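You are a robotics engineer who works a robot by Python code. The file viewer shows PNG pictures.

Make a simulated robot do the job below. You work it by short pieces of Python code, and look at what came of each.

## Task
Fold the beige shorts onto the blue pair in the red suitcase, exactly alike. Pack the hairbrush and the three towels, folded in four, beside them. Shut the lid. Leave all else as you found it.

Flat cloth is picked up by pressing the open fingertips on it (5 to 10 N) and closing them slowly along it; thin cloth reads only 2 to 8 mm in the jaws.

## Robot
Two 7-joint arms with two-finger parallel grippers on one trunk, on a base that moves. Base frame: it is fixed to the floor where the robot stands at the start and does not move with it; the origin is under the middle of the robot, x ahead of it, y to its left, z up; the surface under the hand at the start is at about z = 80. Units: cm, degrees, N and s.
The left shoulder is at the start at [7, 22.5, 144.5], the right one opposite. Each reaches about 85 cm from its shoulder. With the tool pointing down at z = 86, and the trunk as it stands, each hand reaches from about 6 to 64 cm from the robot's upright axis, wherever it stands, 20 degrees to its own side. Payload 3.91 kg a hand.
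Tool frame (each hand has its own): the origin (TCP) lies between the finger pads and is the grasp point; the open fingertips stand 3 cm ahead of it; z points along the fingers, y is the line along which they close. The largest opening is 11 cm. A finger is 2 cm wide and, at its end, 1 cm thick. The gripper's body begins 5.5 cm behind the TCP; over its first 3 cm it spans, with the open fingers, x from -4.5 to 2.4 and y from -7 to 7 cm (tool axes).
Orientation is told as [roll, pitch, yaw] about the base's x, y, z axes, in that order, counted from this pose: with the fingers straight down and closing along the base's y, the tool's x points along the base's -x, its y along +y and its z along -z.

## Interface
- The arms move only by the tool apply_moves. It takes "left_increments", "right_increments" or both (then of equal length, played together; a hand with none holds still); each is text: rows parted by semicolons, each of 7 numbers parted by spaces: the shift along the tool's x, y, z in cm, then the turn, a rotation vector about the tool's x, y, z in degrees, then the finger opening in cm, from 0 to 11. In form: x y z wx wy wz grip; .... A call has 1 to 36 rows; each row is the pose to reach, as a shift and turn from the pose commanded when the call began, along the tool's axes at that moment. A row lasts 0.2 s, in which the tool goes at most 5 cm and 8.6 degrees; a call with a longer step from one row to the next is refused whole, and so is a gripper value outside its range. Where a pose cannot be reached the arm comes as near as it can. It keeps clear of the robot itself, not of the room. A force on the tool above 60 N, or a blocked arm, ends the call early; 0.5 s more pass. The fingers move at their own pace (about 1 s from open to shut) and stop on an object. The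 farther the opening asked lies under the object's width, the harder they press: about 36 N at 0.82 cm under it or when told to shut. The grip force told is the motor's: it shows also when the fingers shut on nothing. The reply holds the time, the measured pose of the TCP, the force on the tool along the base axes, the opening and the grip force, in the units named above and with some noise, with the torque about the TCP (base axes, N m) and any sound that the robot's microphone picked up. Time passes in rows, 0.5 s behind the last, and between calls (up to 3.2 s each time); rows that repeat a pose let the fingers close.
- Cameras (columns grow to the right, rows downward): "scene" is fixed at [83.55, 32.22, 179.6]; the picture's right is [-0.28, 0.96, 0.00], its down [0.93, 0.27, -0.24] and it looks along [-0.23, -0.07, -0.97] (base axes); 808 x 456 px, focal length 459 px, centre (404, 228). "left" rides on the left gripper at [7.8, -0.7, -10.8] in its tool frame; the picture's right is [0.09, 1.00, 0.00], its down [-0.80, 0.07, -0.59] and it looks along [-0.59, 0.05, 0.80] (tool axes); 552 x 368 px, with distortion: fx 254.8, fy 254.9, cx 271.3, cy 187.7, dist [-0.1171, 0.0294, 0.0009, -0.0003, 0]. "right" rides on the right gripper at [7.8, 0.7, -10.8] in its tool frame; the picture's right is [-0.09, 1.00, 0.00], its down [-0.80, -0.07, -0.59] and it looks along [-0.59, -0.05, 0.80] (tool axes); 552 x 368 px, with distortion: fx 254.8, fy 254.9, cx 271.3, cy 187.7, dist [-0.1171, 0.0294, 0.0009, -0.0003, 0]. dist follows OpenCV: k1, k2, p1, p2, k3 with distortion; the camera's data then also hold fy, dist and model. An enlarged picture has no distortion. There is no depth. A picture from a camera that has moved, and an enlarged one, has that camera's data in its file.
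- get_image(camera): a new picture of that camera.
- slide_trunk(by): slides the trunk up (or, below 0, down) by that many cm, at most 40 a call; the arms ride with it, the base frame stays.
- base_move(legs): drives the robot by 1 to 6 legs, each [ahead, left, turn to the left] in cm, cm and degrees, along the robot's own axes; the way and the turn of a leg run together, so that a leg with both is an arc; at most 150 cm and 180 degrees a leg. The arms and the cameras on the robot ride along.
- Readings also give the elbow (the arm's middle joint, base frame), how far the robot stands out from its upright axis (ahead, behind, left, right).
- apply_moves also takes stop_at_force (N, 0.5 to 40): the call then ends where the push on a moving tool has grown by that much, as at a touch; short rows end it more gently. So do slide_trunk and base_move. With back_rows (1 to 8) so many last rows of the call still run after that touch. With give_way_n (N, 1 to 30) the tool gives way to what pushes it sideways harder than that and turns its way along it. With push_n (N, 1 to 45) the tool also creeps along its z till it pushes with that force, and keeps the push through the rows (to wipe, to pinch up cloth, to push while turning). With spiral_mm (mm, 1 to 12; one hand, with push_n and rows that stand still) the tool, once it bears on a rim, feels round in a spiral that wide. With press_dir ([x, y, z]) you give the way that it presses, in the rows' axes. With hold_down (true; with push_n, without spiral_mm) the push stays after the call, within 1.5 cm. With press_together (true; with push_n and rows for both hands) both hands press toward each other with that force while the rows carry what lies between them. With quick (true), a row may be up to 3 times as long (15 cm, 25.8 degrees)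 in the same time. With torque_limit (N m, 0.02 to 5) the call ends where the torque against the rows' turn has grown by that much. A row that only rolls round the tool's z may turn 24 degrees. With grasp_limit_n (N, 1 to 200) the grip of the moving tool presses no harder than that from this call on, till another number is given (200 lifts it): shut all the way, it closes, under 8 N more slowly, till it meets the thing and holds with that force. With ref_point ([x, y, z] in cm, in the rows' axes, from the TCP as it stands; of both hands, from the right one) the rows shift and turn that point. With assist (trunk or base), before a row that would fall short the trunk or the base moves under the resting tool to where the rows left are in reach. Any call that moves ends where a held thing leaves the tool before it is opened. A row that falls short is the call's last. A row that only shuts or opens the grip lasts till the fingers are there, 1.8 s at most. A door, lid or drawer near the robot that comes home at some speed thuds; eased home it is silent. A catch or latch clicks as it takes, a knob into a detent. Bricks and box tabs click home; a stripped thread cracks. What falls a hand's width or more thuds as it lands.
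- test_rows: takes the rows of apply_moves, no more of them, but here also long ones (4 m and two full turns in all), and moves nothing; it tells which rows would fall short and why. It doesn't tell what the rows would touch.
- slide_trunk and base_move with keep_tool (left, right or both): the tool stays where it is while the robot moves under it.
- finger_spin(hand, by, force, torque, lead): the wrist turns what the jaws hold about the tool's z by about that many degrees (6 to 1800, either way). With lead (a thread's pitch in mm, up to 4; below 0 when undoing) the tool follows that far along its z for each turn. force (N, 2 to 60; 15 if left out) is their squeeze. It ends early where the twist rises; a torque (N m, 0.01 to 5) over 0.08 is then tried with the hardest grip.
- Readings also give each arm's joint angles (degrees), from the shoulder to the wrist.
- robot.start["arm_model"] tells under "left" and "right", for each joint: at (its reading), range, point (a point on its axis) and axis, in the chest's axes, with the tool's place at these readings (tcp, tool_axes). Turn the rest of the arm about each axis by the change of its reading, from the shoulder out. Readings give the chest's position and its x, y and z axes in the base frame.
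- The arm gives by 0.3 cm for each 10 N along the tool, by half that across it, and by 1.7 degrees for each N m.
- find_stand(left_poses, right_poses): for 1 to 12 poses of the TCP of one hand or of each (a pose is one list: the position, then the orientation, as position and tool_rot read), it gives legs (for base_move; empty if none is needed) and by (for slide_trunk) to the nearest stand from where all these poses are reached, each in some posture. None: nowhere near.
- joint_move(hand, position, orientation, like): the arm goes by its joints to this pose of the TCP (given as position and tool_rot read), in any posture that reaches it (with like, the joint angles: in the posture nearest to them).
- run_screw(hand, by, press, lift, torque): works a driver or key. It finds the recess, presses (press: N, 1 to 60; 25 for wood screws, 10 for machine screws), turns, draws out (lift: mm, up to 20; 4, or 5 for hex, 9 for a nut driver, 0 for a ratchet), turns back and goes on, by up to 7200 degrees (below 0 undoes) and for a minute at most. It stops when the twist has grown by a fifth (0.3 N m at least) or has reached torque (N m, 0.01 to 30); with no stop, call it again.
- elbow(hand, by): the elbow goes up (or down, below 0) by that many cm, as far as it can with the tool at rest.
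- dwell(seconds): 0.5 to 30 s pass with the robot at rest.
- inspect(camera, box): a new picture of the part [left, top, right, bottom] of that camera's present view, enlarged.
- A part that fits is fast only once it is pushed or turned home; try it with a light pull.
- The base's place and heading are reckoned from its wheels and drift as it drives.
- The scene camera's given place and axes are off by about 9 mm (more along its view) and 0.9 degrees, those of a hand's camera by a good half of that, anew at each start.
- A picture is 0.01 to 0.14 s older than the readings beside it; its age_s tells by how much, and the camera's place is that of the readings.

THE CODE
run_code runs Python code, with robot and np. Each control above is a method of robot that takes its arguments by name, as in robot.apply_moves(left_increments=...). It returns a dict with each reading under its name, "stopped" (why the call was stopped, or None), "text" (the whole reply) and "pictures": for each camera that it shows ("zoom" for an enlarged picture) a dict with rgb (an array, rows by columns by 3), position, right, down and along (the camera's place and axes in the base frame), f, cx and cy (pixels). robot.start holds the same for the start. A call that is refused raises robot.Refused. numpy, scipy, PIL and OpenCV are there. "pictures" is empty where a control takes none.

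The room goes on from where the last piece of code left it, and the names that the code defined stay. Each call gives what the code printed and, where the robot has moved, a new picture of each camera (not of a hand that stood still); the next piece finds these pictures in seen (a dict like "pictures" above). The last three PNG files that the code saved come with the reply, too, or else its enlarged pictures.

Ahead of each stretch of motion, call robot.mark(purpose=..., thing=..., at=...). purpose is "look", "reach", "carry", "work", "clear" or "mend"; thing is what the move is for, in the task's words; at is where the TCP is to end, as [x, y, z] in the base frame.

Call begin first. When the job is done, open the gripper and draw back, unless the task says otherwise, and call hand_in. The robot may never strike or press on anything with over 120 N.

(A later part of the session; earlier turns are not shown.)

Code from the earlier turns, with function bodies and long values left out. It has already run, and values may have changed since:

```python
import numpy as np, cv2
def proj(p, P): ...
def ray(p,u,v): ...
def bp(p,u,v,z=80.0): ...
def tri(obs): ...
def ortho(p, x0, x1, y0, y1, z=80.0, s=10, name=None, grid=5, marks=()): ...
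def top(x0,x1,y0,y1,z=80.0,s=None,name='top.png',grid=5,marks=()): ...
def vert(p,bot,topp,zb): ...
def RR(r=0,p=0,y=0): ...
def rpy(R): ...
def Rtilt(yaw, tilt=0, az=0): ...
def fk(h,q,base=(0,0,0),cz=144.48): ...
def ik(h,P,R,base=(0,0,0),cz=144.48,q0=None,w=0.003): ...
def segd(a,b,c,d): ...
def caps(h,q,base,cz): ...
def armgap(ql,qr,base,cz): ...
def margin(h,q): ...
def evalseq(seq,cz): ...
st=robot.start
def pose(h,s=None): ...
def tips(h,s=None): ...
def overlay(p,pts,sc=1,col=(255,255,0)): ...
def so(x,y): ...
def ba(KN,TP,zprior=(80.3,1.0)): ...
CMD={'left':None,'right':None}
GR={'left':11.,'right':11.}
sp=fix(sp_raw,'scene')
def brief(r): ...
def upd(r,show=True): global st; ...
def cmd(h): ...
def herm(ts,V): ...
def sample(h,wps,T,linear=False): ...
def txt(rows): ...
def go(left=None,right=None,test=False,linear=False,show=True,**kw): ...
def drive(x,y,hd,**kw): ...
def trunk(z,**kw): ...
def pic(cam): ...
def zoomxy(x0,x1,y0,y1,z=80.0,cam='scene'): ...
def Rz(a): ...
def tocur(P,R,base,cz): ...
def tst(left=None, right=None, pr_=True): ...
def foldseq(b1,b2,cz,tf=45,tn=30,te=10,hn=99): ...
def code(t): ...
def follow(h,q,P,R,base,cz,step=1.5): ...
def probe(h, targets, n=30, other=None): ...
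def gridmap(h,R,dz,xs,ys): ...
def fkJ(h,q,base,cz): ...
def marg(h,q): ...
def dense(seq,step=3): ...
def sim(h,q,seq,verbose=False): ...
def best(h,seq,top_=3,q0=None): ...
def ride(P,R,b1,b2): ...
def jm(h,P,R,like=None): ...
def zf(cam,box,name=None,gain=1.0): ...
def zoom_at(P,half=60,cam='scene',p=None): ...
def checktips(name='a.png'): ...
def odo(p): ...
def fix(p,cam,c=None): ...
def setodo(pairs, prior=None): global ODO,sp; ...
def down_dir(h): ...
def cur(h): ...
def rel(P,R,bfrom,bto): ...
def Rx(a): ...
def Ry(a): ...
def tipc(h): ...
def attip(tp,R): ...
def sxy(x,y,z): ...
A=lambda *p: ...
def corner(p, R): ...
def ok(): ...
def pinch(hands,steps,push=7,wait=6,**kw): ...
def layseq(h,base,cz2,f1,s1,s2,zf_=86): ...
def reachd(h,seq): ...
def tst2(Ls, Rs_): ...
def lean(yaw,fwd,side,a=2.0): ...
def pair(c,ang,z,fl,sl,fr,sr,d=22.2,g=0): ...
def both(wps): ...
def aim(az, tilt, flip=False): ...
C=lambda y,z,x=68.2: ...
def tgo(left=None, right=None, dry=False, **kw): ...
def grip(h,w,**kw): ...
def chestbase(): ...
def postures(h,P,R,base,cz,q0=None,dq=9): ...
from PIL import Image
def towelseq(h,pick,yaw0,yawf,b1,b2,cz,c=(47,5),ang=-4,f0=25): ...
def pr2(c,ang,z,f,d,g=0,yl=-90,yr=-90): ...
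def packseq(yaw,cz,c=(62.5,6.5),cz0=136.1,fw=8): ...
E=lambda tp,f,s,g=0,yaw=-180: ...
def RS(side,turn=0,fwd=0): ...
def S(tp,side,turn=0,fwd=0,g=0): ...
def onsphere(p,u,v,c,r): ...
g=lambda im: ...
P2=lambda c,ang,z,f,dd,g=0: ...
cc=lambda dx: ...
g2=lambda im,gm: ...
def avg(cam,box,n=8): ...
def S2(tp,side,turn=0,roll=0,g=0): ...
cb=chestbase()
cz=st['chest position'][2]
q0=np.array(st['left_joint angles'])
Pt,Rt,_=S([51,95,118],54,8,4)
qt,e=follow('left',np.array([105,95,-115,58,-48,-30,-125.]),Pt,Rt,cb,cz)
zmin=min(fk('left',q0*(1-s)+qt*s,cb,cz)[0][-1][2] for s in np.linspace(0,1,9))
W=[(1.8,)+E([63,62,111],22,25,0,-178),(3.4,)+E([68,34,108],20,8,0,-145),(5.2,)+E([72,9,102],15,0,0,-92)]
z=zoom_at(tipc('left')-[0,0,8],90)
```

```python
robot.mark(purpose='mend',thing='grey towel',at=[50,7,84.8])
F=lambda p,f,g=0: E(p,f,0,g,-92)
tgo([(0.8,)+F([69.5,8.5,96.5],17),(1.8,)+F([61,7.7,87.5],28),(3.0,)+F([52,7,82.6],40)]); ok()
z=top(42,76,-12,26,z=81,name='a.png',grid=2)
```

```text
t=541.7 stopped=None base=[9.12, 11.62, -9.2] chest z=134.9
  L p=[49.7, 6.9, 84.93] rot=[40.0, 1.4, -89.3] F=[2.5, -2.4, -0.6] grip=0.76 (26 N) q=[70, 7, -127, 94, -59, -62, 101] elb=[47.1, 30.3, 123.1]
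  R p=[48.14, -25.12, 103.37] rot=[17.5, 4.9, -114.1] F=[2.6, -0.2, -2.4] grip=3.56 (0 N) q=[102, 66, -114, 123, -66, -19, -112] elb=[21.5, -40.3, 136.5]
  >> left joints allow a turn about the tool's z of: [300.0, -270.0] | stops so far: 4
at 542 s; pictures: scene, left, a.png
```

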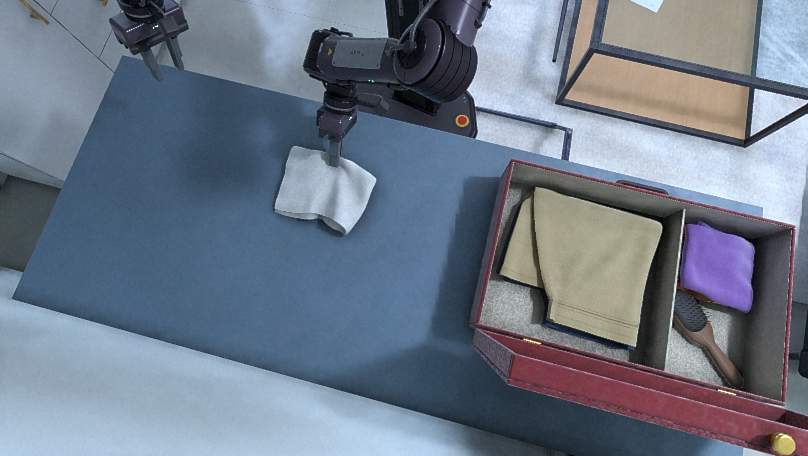

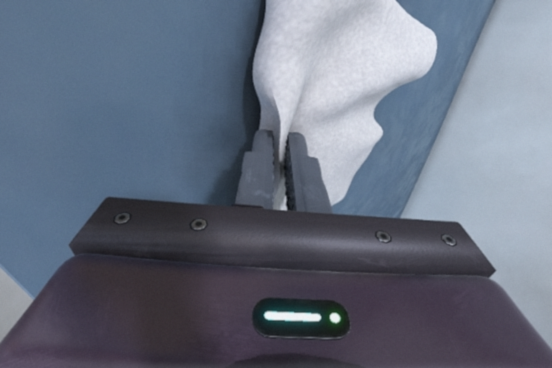

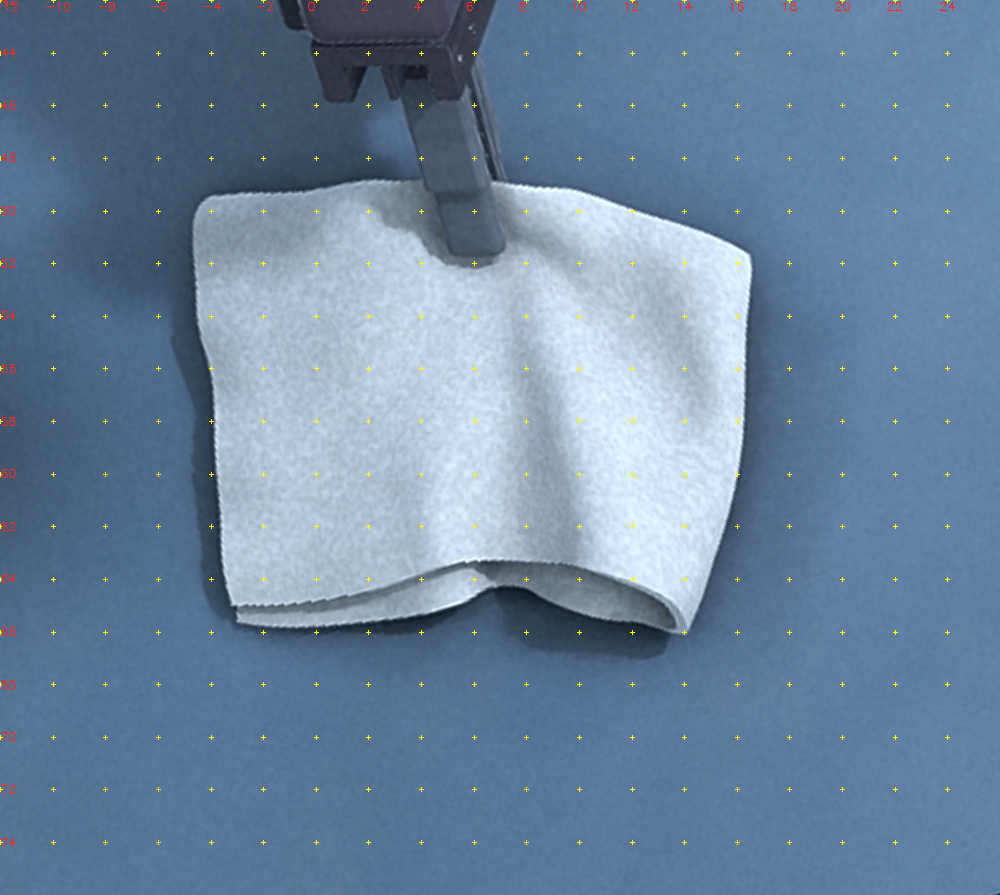

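```python
robot.mark(purpose='mend',thing='grey towel',at=[52.5,14.3,91])
tgo([(0.6,)+F([52,7,82.6],40,2.8),(1.0,)+F([51.9,7,82.6],40,2.8),(1.9,)+F([47.3,7,83.7],37,2.8)]); ok()
tgo([(1.0,)+F([47.5,9.5,89.5],24,3.6),(2.6,[51.5,14.3,92],Rtilt(-103),4.2),(4.2,None,None,None)],[(2.1,[49,-14,98],lean(-195,8,0,0),4.2),(4.2,[50.3,-2.6,92],Rtilt(-268),4.2)]); ok()
pl=pic('left'); pr=pic('right')
ortho(pl,44,70,2,22,81,25,'a.png',2); ortho(pr,44,70,-10,10,81,25,'b.png',2)
Image.fromarray(np.hstack([np.array(Image.open('b.png')),np.array(Image.open('a.png'))])).save('a.png')
z=top(42,76,-12,26,z=81,name='b.png',grid=2)
```

```text
t=549.0 stopped=None base=[9.12, 11.62, -9.2] chest z=135.0
  L p=[45.41, 6.96, 86.1] rot=[37.1, 1.2, -89.6] F=[1.0, -1.2, -2.6] grip=2.84 (0 N) q=[66, 8, -122, 99, -70, -65, 108] elb=[46.3, 30.9, 121.4]
  R p=[48.13, -25.11, 103.38] rot=[17.5, 4.9, -114.1] F=[1.5, -0.7, -2.3] grip=3.56 (0 N) q=[102, 66, -115, 122, -66, -19, -112] elb=[21.5, -40.2, 136.6]
  >> left joints allow a turn about the tool's z of: [310.0, -270.0] | stops so far: 4
t=554.7 stopped=None base=[9.12, 11.62, -9.2] chest z=135.0
  L p=[51.28, 14.19, 92.01] rot=[-0.1, 0.2, -103.1] F=[0.5, -1.9, -1.1] grip=4.03 (0 N) q=[84, 32, -115, 102, -61, -10, 64] elb=[47.5, 42.8, 131.0]
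  R p=[50.29, -2.51, 92.05] rot=[-0.1, 0.0, 91.9] F=[3.0, -0.9, -2.7] grip=4.18 (0 N) q=[76, 18, -102, 89, -74, -14, 60] elb=[38.8, -23.7, 127.0]
  >> left joints allow a turn about the tool's z of: [250.0, -110.0] | right joints allow a turn about the tool's z of: [120.0, -250.0] | stops so far: 4
at 555 s; pictures: scene, right, left, a.png, b.png
```

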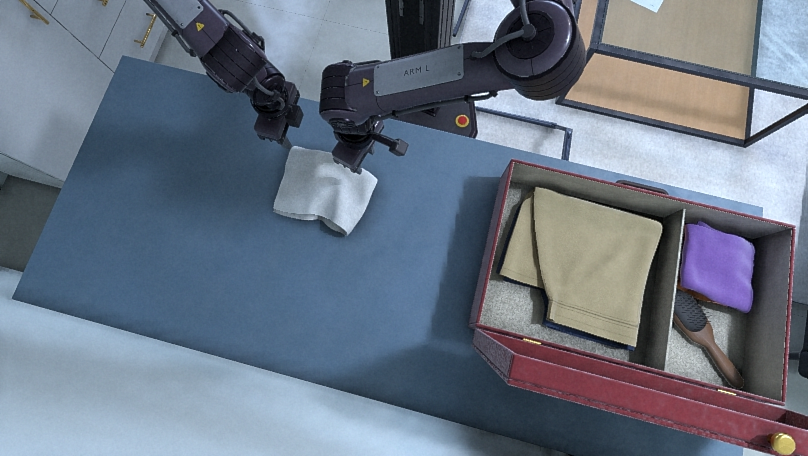

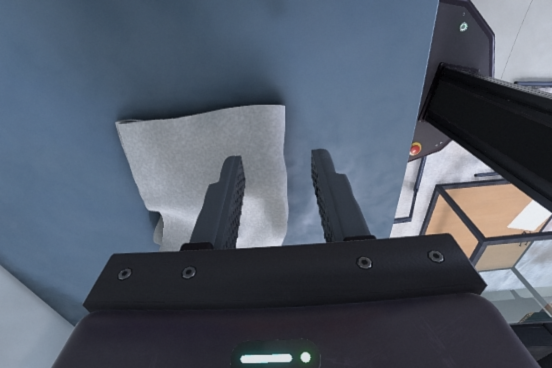

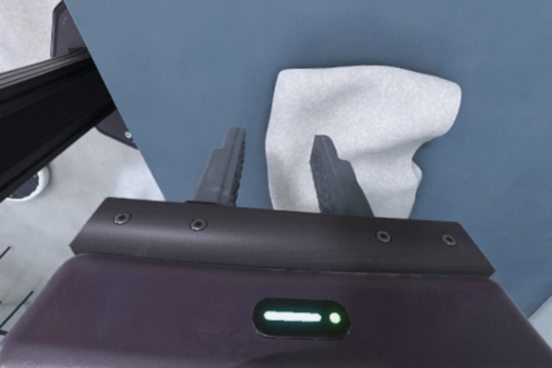

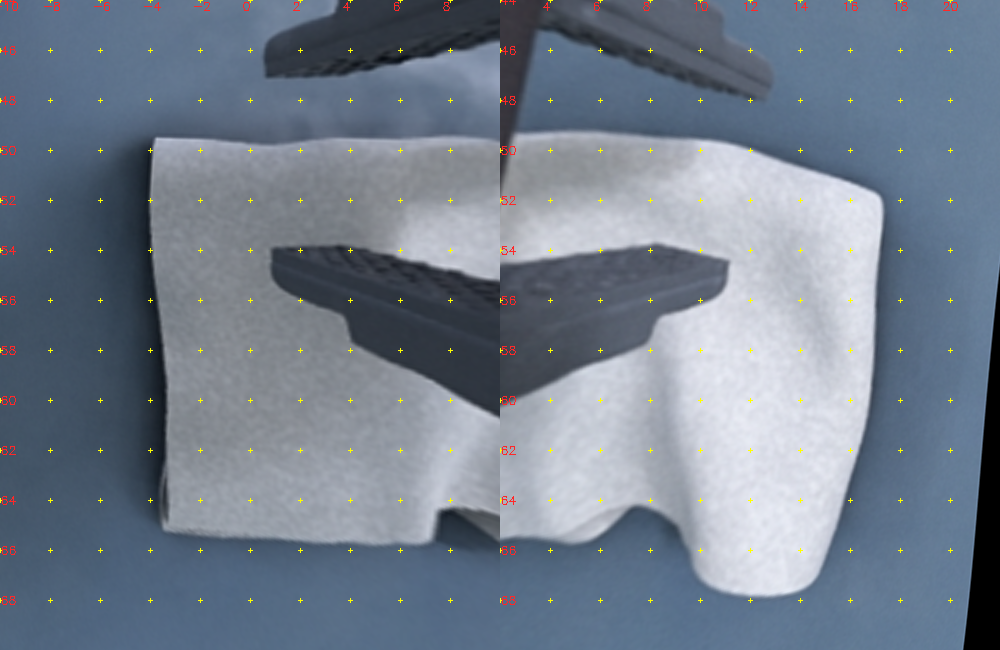

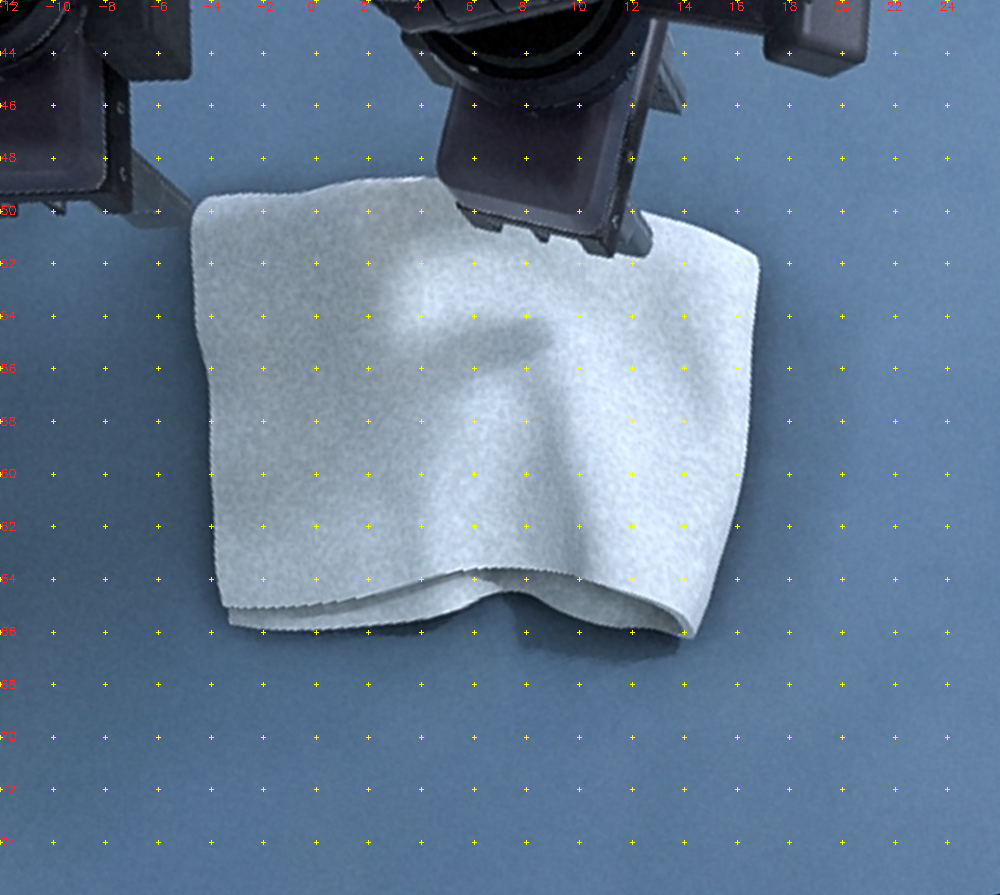

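```python
robot.mark(purpose='mend',thing='grey towel',at=[52,14.6,84])
RL=Rtilt(-107,9,-17); RR_=Rtilt(90,9,0)
tgo([(1.3,attip([52.7,14.5,81.4],RL),RL,4.2)],[(1.3,attip([51.3,-1.6,81.4],RR_),RR_,4.2)]); ok()
pinch(['left','right'],[3.1,2.0,1.0,0],wait=5,grasp_limit_n=25)
```

```text
t=557.1 stopped=None base=[9.12, 11.62, -9.2] chest z=134.9
  L p=[52.3, 14.6, 84.49] rot=[9.0, 0.1, -107.1] F=[-0.8, -1.4, -1.7] grip=4.03 (0 N) q=[77, 30, -123, 96, -45, -22, 54] elb=[47.1, 42.1, 127.5]
  R p=[50.78, -1.57, 84.55] rot=[-8.7, 0.0, 90.0] F=[1.7, 0.1, -1.8] grip=4.18 (0 N) q=[67, 17, -107, 84, -60, -27, 55] elb=[37.6, -22.9, 122.8]
  >> left joints allow a turn about the tool's z of: [240.0, -300.0] | right joints allow a turn about the tool's z of: [290.0, -250.0] | stops so far: 4
t=560.4 stopped=stopped in row 7 (right hand): the held thing left the tool; the commanded pose is now the measured one base=[9.12, 11.62, -9.2] chest z=134.9
  L p=[52.44, 14.41, 84.1] rot=[10.0, 0.1, -106.5] F=[1.2, -0.1, 1.6] grip=1.26 (9 N) q=[76, 30, -123, 96, -44, -23, 54] elb=[47.1, 42.0, 127.1]
  R p=[51.33, -1.43, 84.1] rot=[-9.7, -0.2, 89.7] F=[1.8, -1.4, 0.1] grip=1.94 (2 N) q=[67, 17, -107, 83, -59, -28, 54] elb=[37.5, -22.7, 122.4]
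  >> left joints allow a turn about the tool's z of: [240.0, -290.0] | right joints allow a turn about the tool's z of: [290.0, -250.0] | stops so far: 4 | stopped in row 7 (right hand): the held thing left the tool; the commanded pose is now the measured one
at 561 s; pictures: scene, right, left
```

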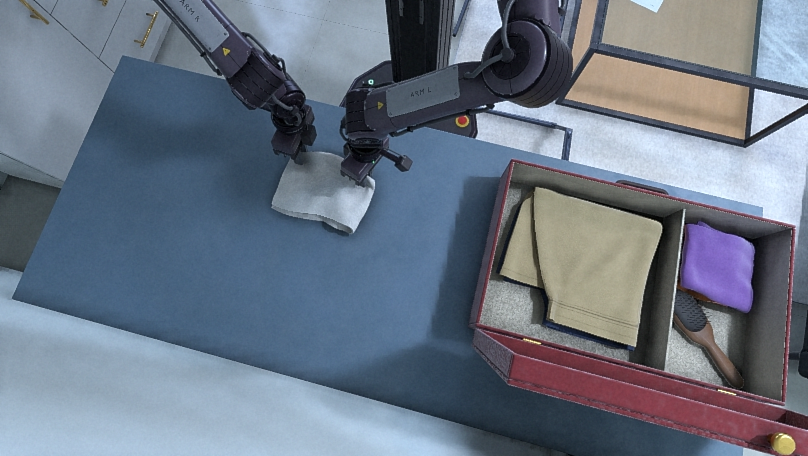

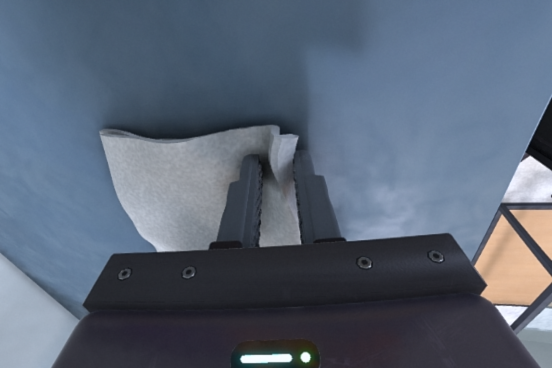

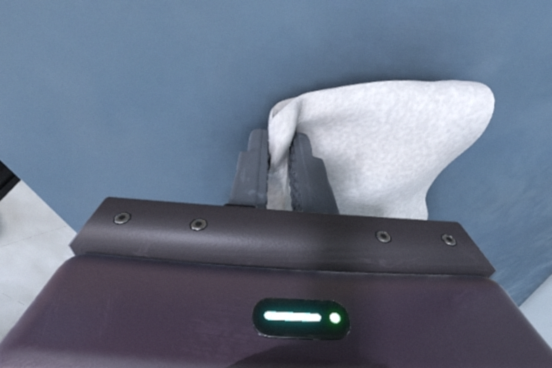

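```python
r=robot.apply_moves(left_increments='0 0 0 0 0 0 0',right_increments='0 0 0 0 0 0 0',grasp_limit_n=25); GR['left']=GR['right']=0; CMD['left']=CMD['right']=None; upd(r)
```

```text
t=563.1 stopped=None base=[9.12, 11.62, -9.2] chest z=134.9
  L p=[52.42, 14.37, 84.11] rot=[9.8, -0.1, -106.4] F=[1.7, 0.1, 3.3] grip=0.97 (20 N) q=[76, 30, -123, 95, -44, -23, 54] elb=[47.0, 42.0, 127.1]
  R p=[51.33, -1.41, 84.2] rot=[-9.6, 0.0, 89.5] F=[0.7, -1.7, 1.1] grip=0.79 (20 N) q=[67, 17, -107, 83, -59, -28, 54] elb=[37.5, -22.6, 122.5]
  >> left joints allow a turn about the tool's z of: [240.0, -290.0] | right joints allow a turn about the tool's z of: [290.0, -250.0] | stops so far: 4
at 563 s; pictures: scene, right
```

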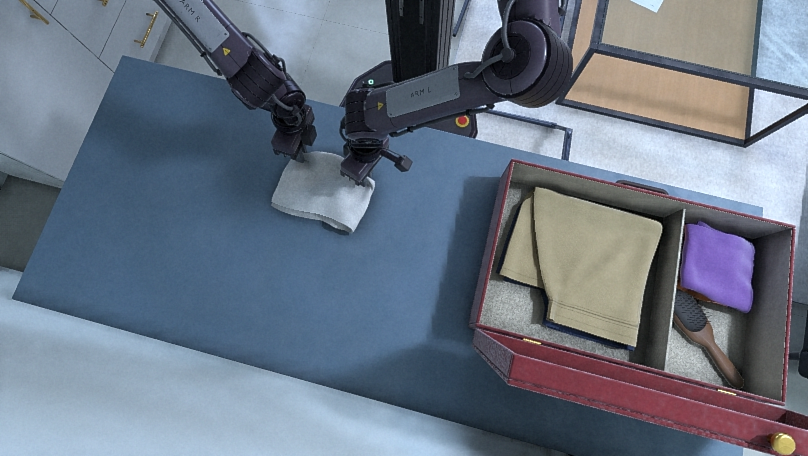

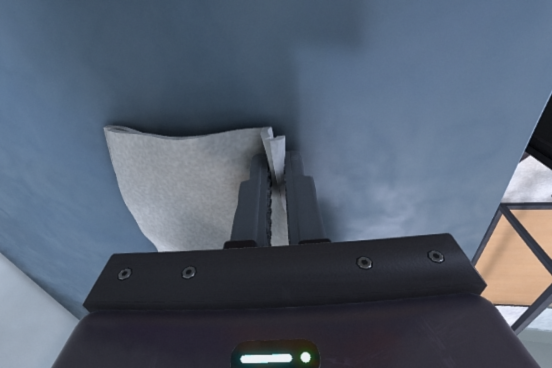

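```python
robot.mark(purpose='mend',thing='grey towel',at=[65,15,102])
L,Rr=both([(0.8,P2((53,6.6),-3,87,10,16.3)),(2.2,P2((66,7),-2,99,12,16.7))])
L[0]=(0.8,L[0][1],Rtilt(-100,10,-8),0)
tgo(L,Rr); ok()
z=zoom_at((tipc('left')+tipc('right'))/2-[0,0,8],80); Image.fromarray(z['rgb']).save('a.png')
```

```text
t=565.7 stopped=None base=[9.12, 11.62, -9.2] chest z=134.7
  L p=[65.66, 15.3, 101.73] rot=[11.9, 0.3, -92.4] F=[-0.9, -2.2, -2.2] grip=0.94 (19 N) q=[94, 33, -110, 90, -66, -7, 64] elb=[47.5, 43.3, 135.6]
  R p=[65.04, -1.3, 101.68] rot=[-12.0, -0.2, 88.3] F=[1.5, 0.6, -2.6] grip=0.79 (20 N) q=[85, 9, -96, 68, -76, -13, 51] elb=[41.3, -19.1, 131.6]
  >> left joints allow a turn about the tool's z of: [250.0, -110.0] | right joints allow a turn about the tool's z of: [130.0, -250.0] | stops so far: 4
at 566 s; pictures: scene, right, left, a.png
```

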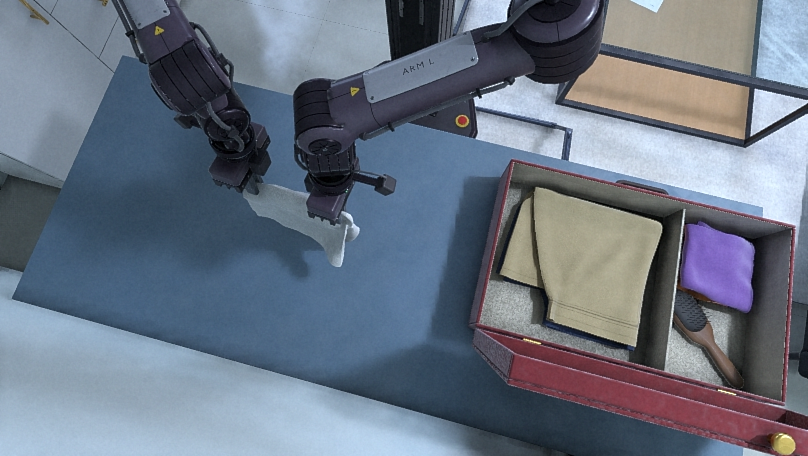

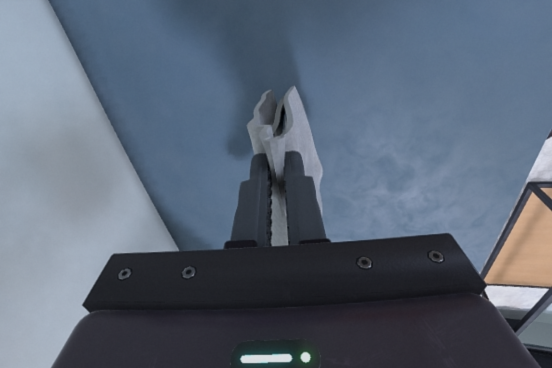

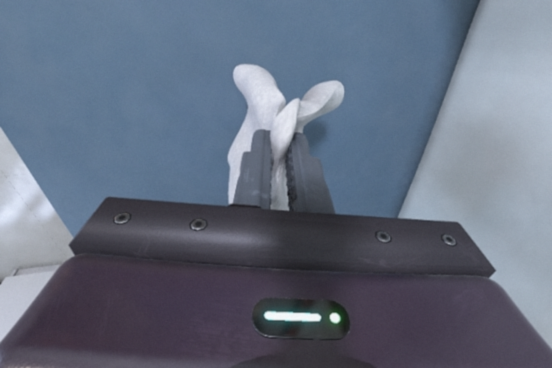

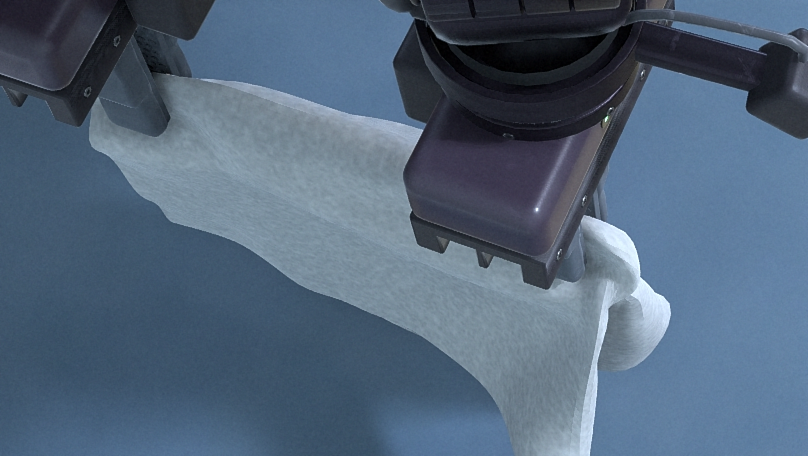

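```python
d=16.7
L,Rr=both([(0.7,P2((64,7),-2,94.3,17,d)),(1.7,P2((57,7),-1,86.8,29,d)),(2.8,P2((50,7),0,82.7,40,d))])
tgo(L,Rr); ok()
z=top(42,76,-12,26,z=81,name='a.png',grid=2)
```

```text
t=572.6 stopped=None base=[9.12, 11.62, -9.2] chest z=134.9
  L p=[48.1, 15.45, 84.84] rot=[39.5, 0.5, -90.0] F=[2.1, -3.9, -2.0] grip=0.94 (19 N) q=[74, 22, -137, 107, -36, -68, 84] elb=[47.5, 38.2, 125.3]
  R p=[48.11, -1.46, 84.76] rot=[-39.7, -0.4, 90.4] F=[2.3, 2.0, -3.4] grip=0.76 (19 N) q=[68, 23, -128, 103, -14, -63, 40] elb=[36.0, -25.9, 122.7]
  >> left joints allow a turn about the tool's z of: [290.0, -270.0] | right joints allow a turn about the tool's z of: [270.0, -240.0] | stops so far: 4
at 573 s; pictures: scene, right, left, a.png
```

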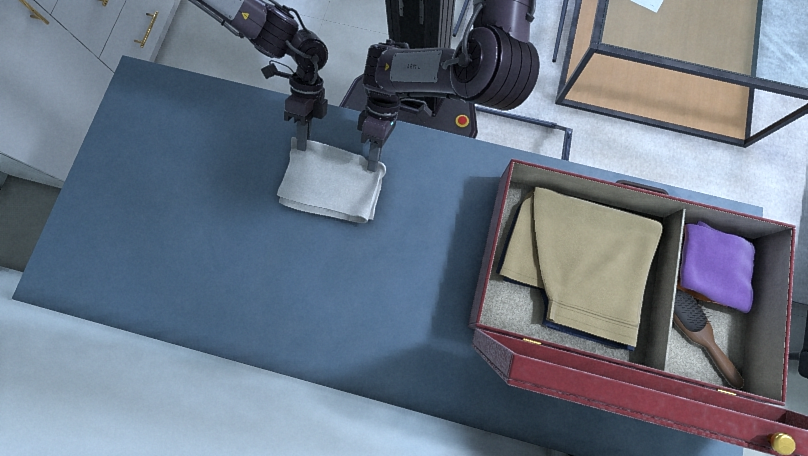

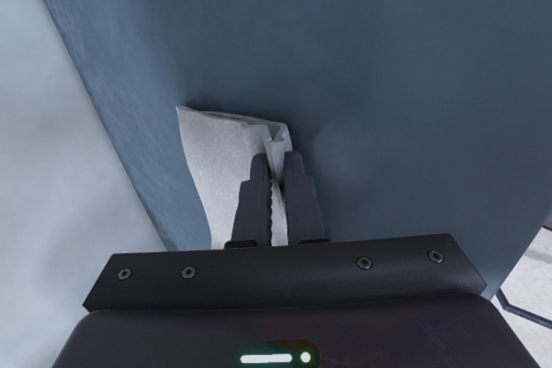

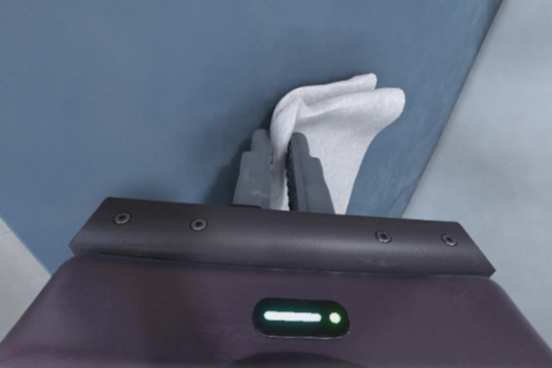

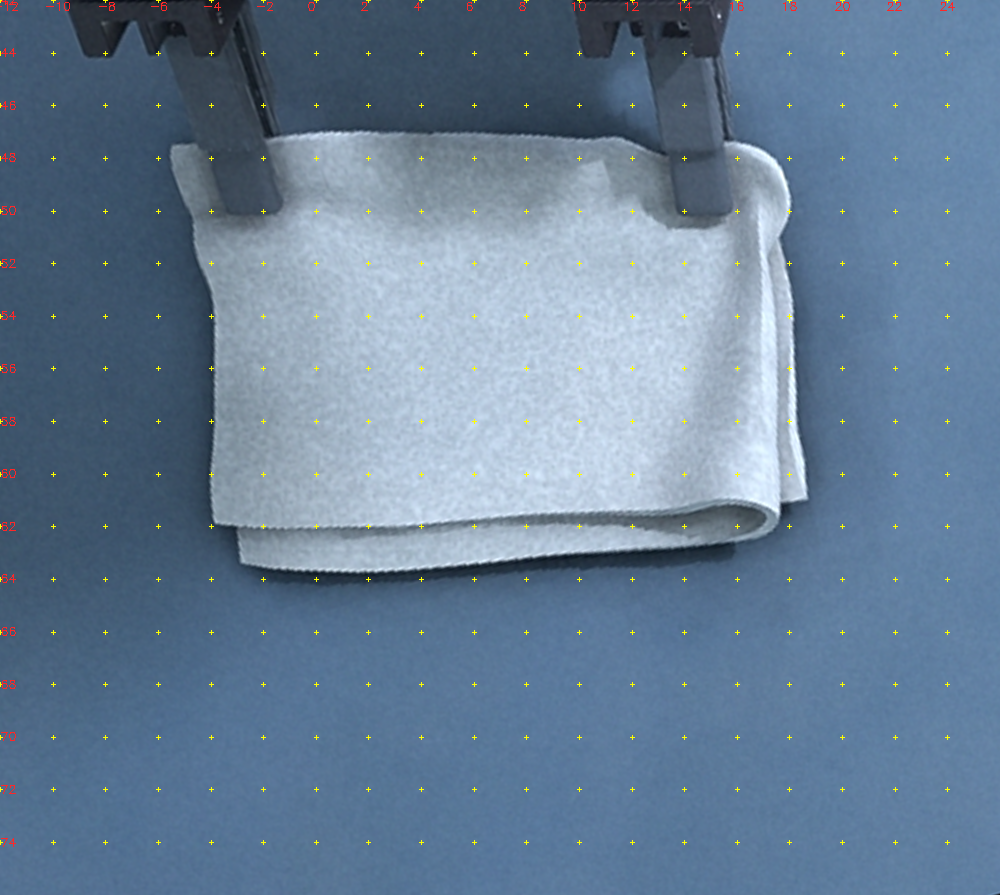

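```python
def T(tp,f,az=0,side=0,g=0):
    R=Rz(az)@Rx(side)@Ry(-f)@Rtilt(-90); return (attip(tp,R),R,g)
cb=chestbase(); cz0=st['chest position'][2]
qL=np.array(st['left_joint angles'])
Rp=Rtilt(-180,9,-90)
for cz in (120,124):
  dz=cz0-cz
  pre=[cur('left')[:2]+(cb,cz0),(attip([46,15.4,84],lean(-90,38,0,0)),lean(-90,38,0,0),cb,cz0),(attip([54,16,90],Rp),Rp,cb,cz0),(attip([55,16.5,80.7],Rp),Rp,cb,cz0)]
  seq=pre+[e[:2]+(cb,cz0) for e in (E([58,10,95],5,-5),E([66,20,110],22,0,0,-150),T([66,55,113],40,35),T([64,88,105+dz],60,22))]+[e[:2]+(cb,cz) for e in (T([64,88,105],60,22),T([66,90.5,102],62,15,4),T([58,90.5,96],55,8,7),T([47.5,90.5,89.7],40,3,10),T([43,90,97],42,6,10))]
  print(cz); print(sim('left',qL,seq,True)[0])
```

```text
120
     [48.1 15.4 85. ] [  75.   23. -139.  109.  -36.  -68.   84.] 8 j3 elb [ 47.  35. 126.]
     [44.2 15.4 86.4] [  70.   28. -132.  114.  -43.  -73.   86.] 15 j3 elb [ 46.  37. 125.]
     [54.  16.5 93. ] [ 106.   29. -147.  105.  -31.    4.  -10.] 0 j3 elb [ 47.  38. 141.]
     [55.  17.  83.7] [  91.   25. -147.   90.  -25.    3.  -15.] 0 j3 elb [ 48.  35. 134.]
     [57.7 10.3 98. ] [ 109.   20. -138.  100.  -42.    6.   -1.] 9 j3 elb [ 47.  33. 143.]
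     [ 64.9  20.  112.8] [ 130.   36. -137.  110.  -55.    1.   19.] 10 j3 elb [ 41.  42. 150.]
     [ 64.4  53.9 115.3] [ 150.   93. -145.  106.  -72.  -34.   52.] 2 j3 elb [ 25.  58. 134.]
     [ 61.6  87.  121.4] [ 152.  106. -120.   51.  -49.   -3.  -33.] 18 j1 elb [ 21.  58. 129.]
     [ 61.6  87.  106.5] [ 152.  106. -120.   51.  -49.   -3.  -33.] 18 j1 elb [ 21.  58. 114.]
     [ 63.5  89.7 103.4] [ 139.   92. -147.   36.  -22.   28.  -13.] 0 j3 elb [ 25.  58. 119.]
     [55.6 90.  97.7] [ 134.  100. -132.   34.  -40.   30.  -40.] 15 j3 elb [ 22.  58. 116.]
     [45.6 90.  92. ] [ 120.  106. -119.   34.  -54.   24.  -56.] 24 j4 elb [ 19.  58. 116.]
     [41.  89.4 99.2] [110. 116. -90.  47. -67.  11. -59.] 17 j5 elb [ 13.  58. 116.]
(0.0, 'j3', '4/73')
124
     [48.1 15.4 85. ] [  75.   23. -139.  109.  -36.  -68.   84.] 8 j3 elb [ 47.  35. 126.]
     [44.2 15.4 86.4] [  70.   28. -132.  114.  -43.  -73.   86.] 15 j3 elb [ 46.  37. 125.]
     [54.  16.5 93. ] [ 106.   29. -147.  105.  -31.    4.  -10.] 0 j3 elb [ 47.  38. 141.]
     [55.  17.  83.7] [  91.   25. -147.   90.  -25.    3.  -15.] 0 j3 elb [ 48.  35. 134.]
     [57.7 10.3 98. ] [ 109.   20. -138.  100.  -42.    6.   -1.] 9 j3 elb [ 47.  33. 143.]
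     [ 64.9  20.  112.8] [ 130.   36. -137.  110.  -55.    1.   19.] 10 j3 elb [ 41.  42. 150.]
     [ 64.4  53.9 115.3] [ 150.   93. -145.  106.  -72.  -34.   52.] 2 j3 elb [ 25.  58. 134.]
     [ 61.6  87.  117.4] [ 151.  108. -126.   52.  -43.    0.  -32.] 19 j1 elb [ 21.  58. 128.]
     [ 61.6  87.  106.5] [ 151.  108. -126.   52.  -43.    0.  -32.] 19 j1 elb [ 21.  58. 117.]
     [ 63.5  89.7 103.4] [ 107.   88. -147.   35.    9.   30.   19.] 0 j3 elb [ 26.  58. 123.]
     [55.6 90.  97.7] [ 108.   97. -145.   38.    2.   37.    0.] 2 j3 elb [ 22.  58. 122.]
     [45.6 90.  92. ] [  87.  102. -131.   44.   -8.   39.  -12.] 16 j3 elb [ 18.  59. 123.]
     [41.  89.4 99.2] [  71.  117. -104.   60.  -19.   35.  -18.] 30 j2 elb [ 12.  58. 128.]
(0.0, 'j3', '4/72')
at 573 s; pictures: none, as the robot has not moved
```

```python
robot.mark(purpose='clear',thing='grey towel',at=[43.5,15.4,86])
L,Rr=both([(0.6,P2((50,7),0,82.7,40,d,2.9)),(1.0,P2((49.9,7),0,82.7,40,d,2.9)),(1.9,P2((45.2,7),0,83.8,37,d,2.9))])
tgo(L,Rr); ok()
robot.mark(purpose='reach',thing='grey towel',at=[54.5,16.5,92])
tgo([(1.0,[46.5,17,92.5],lean(-118,20,0,0),4),(2.8,[53.8,16.8,92.5],Rtilt(-180,9,-90),5.6)],[(1.0,[43.5,-8,93],lean(100,26,0,0),3.2),(2.8,[49,-24,103],lean(115,12,0,-10),3.5)]); ok()
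pl=pic('left'); ortho(pl,42,68,-8,24,81,30,'a.png',2)
z=top(42,76,-12,26,z=81,name='b.png',grid=2)
```

```text
t=575.8 stopped=None base=[9.12, 11.62, -9.2] chest z=134.8
  L p=[43.47, 15.49, 86.0] rot=[37.2, 0.6, -89.8] F=[1.6, -1.3, -3.6] grip=2.95 (0 N) q=[68, 26, -130, 113, -46, -74, 88] elb=[46.1, 40.2, 122.8]
  R p=[43.47, -1.42, 85.92] rot=[-37.0, -0.3, 90.5] F=[2.9, 0.0, -1.4] grip=2.84 (0 N) q=[65, 27, -126, 110, -17, -68, 40] elb=[34.5, -27.5, 121.9]
  >> left joints allow a turn about the tool's z of: [310.0, -270.0] | right joints allow a turn about the tool's z of: [280.0, -250.0] | stops so far: 4
t=580.1 stopped=None base=[9.12, 11.62, -9.2] chest z=134.9
  L p=[53.8, 16.8, 92.41] rot=[8.8, 0.1, 179.7] F=[-0.4, -2.1, 0.0] grip=5.65 (0 N) q=[82, 44, -112, 102, -54, -7, -26] elb=[44.8, 48.3, 130.5]
  R p=[49.07, -24.11, 102.77] rot=[-11.1, 4.7, 104.6] F=[1.7, 0.2, -2.7] grip=3.46 (0 N) q=[102, 60, -115, 117, -68, -12, 30] elb=[24.5, -39.0, 137.2]
  >> left joints allow a turn about the tool's z of: [160.0, -200.0] | right joints allow a turn about the tool's z of: [150.0, -200.0] | stops so far: 4
at 580 s; pictures: scene, right, left, a.png, b.png
```

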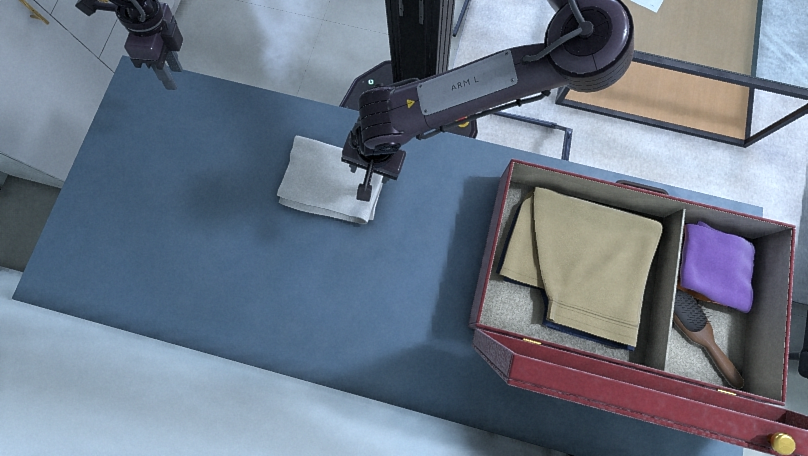

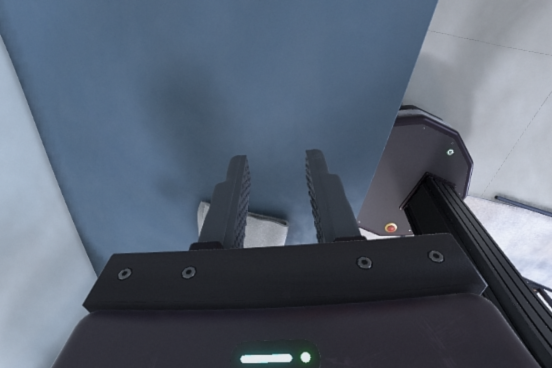

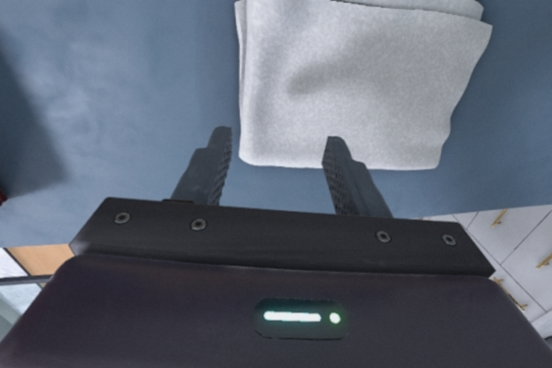

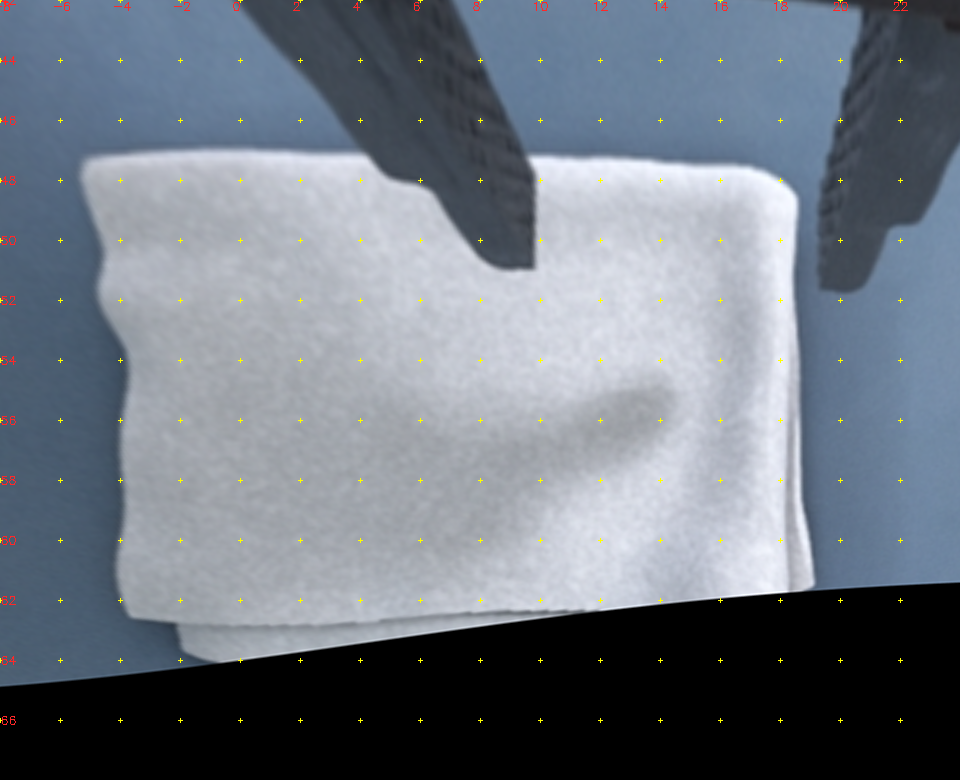

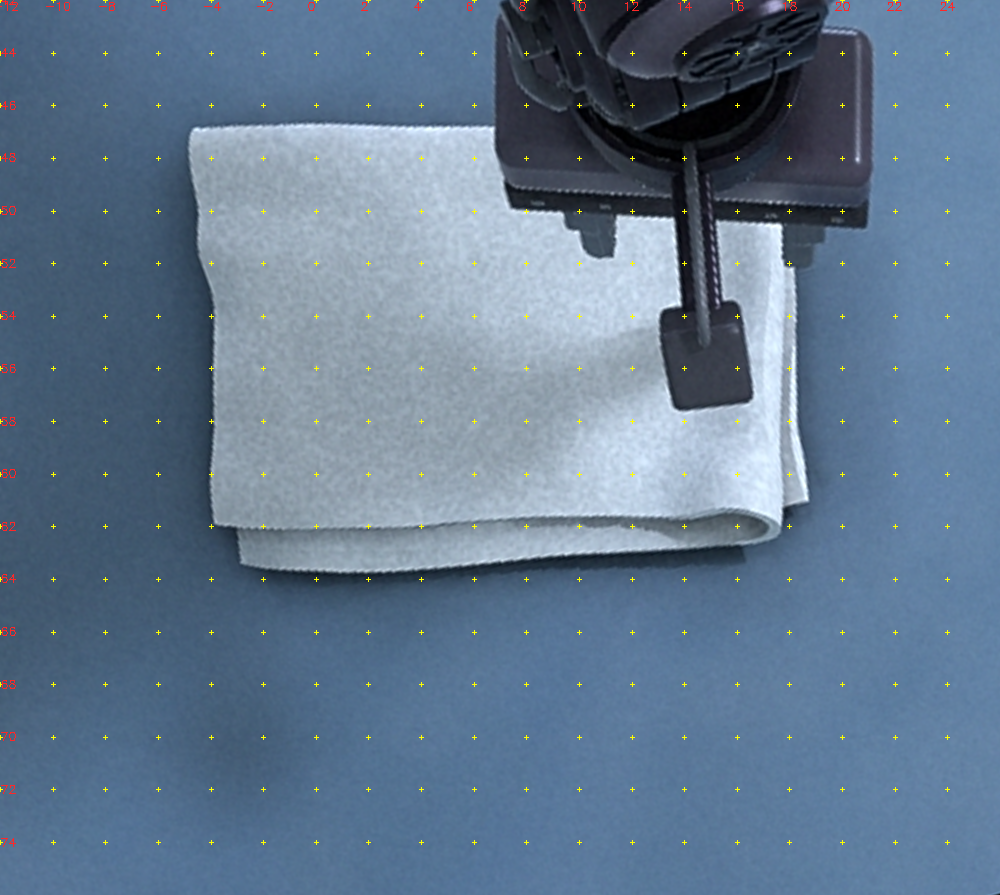

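```python
Rp=Rtilt(-180,9,-90)
tgo([(1.4,attip([54.8,16.4,81.15],Rp),Rp,5.6)]); ok()
pinch(['left'],[4.4,3.2,0],wait=4,grasp_limit_n=28)
zl=zf('left',[170,20,400,215],'a.png')
```

```text
t=581.8 stopped=None base=[9.12, 11.62, -9.2] chest z=134.9
  L p=[54.77, 16.9, 84.07] rot=[8.8, 0.0, 179.7] F=[0.1, -0.1, 1.2] grip=5.65 (0 N) q=[74, 37, -117, 88, -44, -6, -32] elb=[45.6, 45.2, 126.6]
  R p=[49.06, -24.13, 102.77] rot=[-11.1, 4.7, 104.6] F=[1.5, 0.2, -3.3] grip=3.46 (0 N) q=[102, 60, -115, 117, -68, -12, 30] elb=[24.5, -39.0, 137.2]
  >> left joints allow a turn about the tool's z of: [160.0, -320.0] | stops so far: 4
t=585.2 stopped=None base=[9.12, 11.62, -9.2] chest z=134.8
  L p=[54.9, 16.65, 83.94] rot=[9.6, 0.3, 179.4] F=[0.3, -3.7, 9.2] grip=1.22 (22 N) q=[73, 37, -117, 88, -43, -6, -33] elb=[45.5, 45.3, 126.4]
  R p=[49.04, -24.13, 102.75] rot=[-11.1, 4.7, 104.6] F=[1.9, 0.4, -4.3] grip=3.46 (0 N) q=[102, 60, -115, 117, -68, -12, 30] elb=[24.6, -39.0, 137.2]
  >> left joints allow a turn about the tool's z of: [160.0, -330.0] | stops so far: 4
at 586 s; pictures: scene, left, a.png
```

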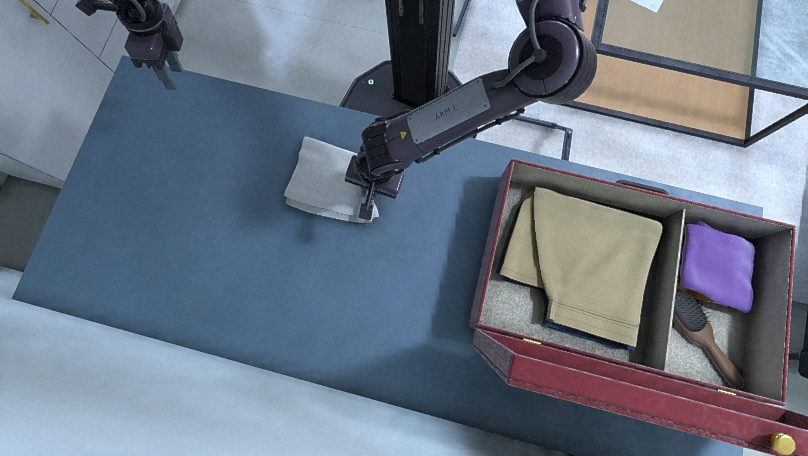

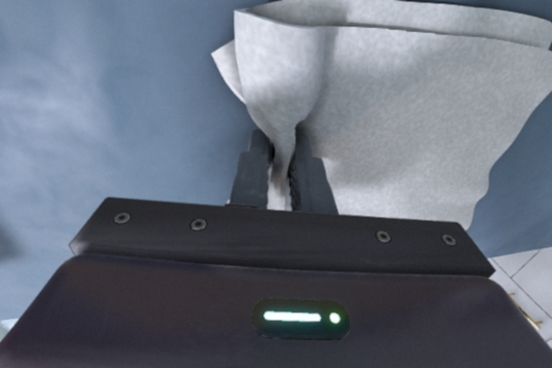

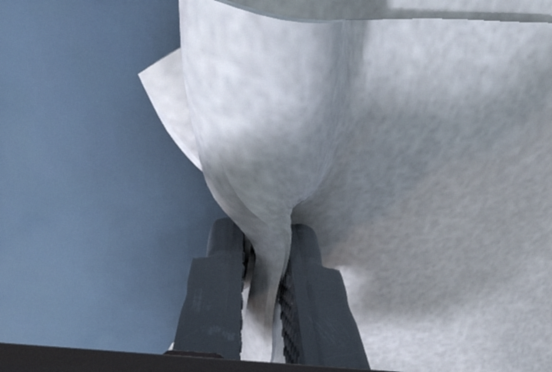

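```python
robot.mark(purpose='carry',thing='grey towel',at=[66,22,111])
tgo([(1.0,)+E([55.5,13.5,89],2,-9,0,-182),(2.0,)+E([58.5,11,99],6,-4,0,-172),(3.8,)+E([67,20,108.5],20,0,0,-125)]); ok()
z=zoom_at(tipc('left')-[0,0,10],90); Image.fromarray(z['rgb']).save('a.png')
```

```text
t=589.8 stopped=None base=[9.12, 11.62, -9.2] chest z=134.9
  L p=[66.01, 19.93, 110.77] rot=[15.7, 11.9, -121.2] F=[0.1, -0.4, -1.9] grip=0.94 (36 N) q=[107, 43, -112, 102, -71, -8, 35] elb=[44.5, 48.2, 140.7]
  R p=[49.12, -24.09, 102.76] rot=[-11.1, 4.7, 104.6] F=[1.0, 0.4, -2.3] grip=3.46 (0 N) q=[102, 60, -115, 117, -68, -12, 30] elb=[24.49, -39.0, 137.2]
  >> left joints allow a turn about the tool's z of: [220.0, -130.0] | stops so far: 4
at 590 s; pictures: scene, left, a.png
```

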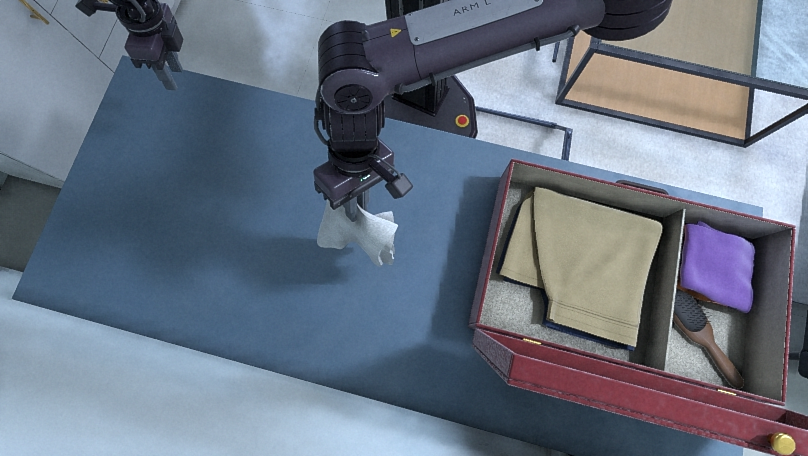

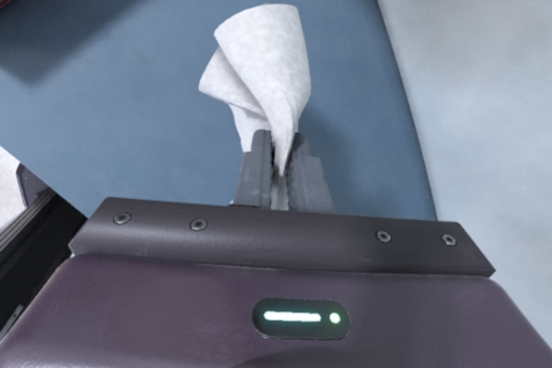

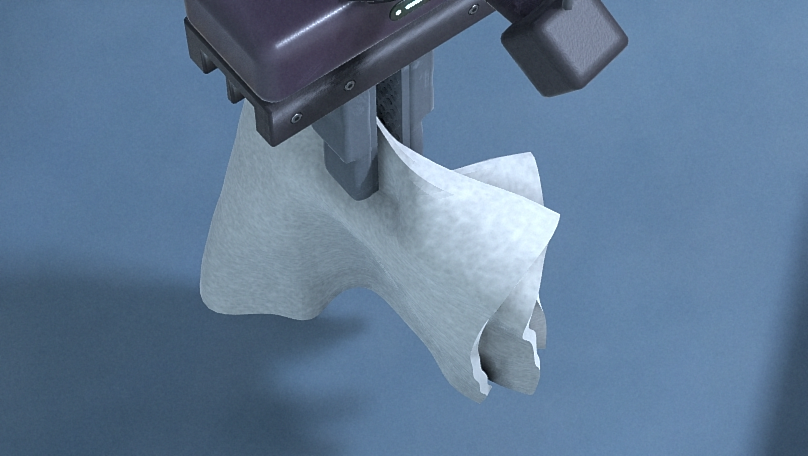

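```python
pr=pic('right'); pl=pic('left'); tp=tipc('left')
print(proj(pr,tp),proj(pr,tp-[0,0,15]))
zl=avg('left',[170,0,370,215],3)
z=avg('scene',[305,190,415,275],3); Image.fromarray(g2(z['rgb'],0.8)).save('a.png')
Image.fromarray(zl['rgb']).resize((1104,736),Image.LANCZOS).save('b.png')
Image.fromarray(pr['rgb']).save('c.png')
print(tri([(pl,214,33),(sp,396,227)]),tri([(pl,199,89),(sp,391,212)]),tp)
```

```text
[102.94004264 416.63864755] [155.25280734 325.8877594 ]
(array([ 67.12954466,  26.84243052, 108.70352162]), [np.float64(0.3804255816134851), np.float64(0.3804255816134903)]) (array([ 64.98283875,  25.16858837, 108.23816105]), [np.float64(0.23803262441552725), np.float64(0.2380326244155354)]) [ 67.   20.  108.5]
at 595 s; pictures: a.png, b.png, c.png
```

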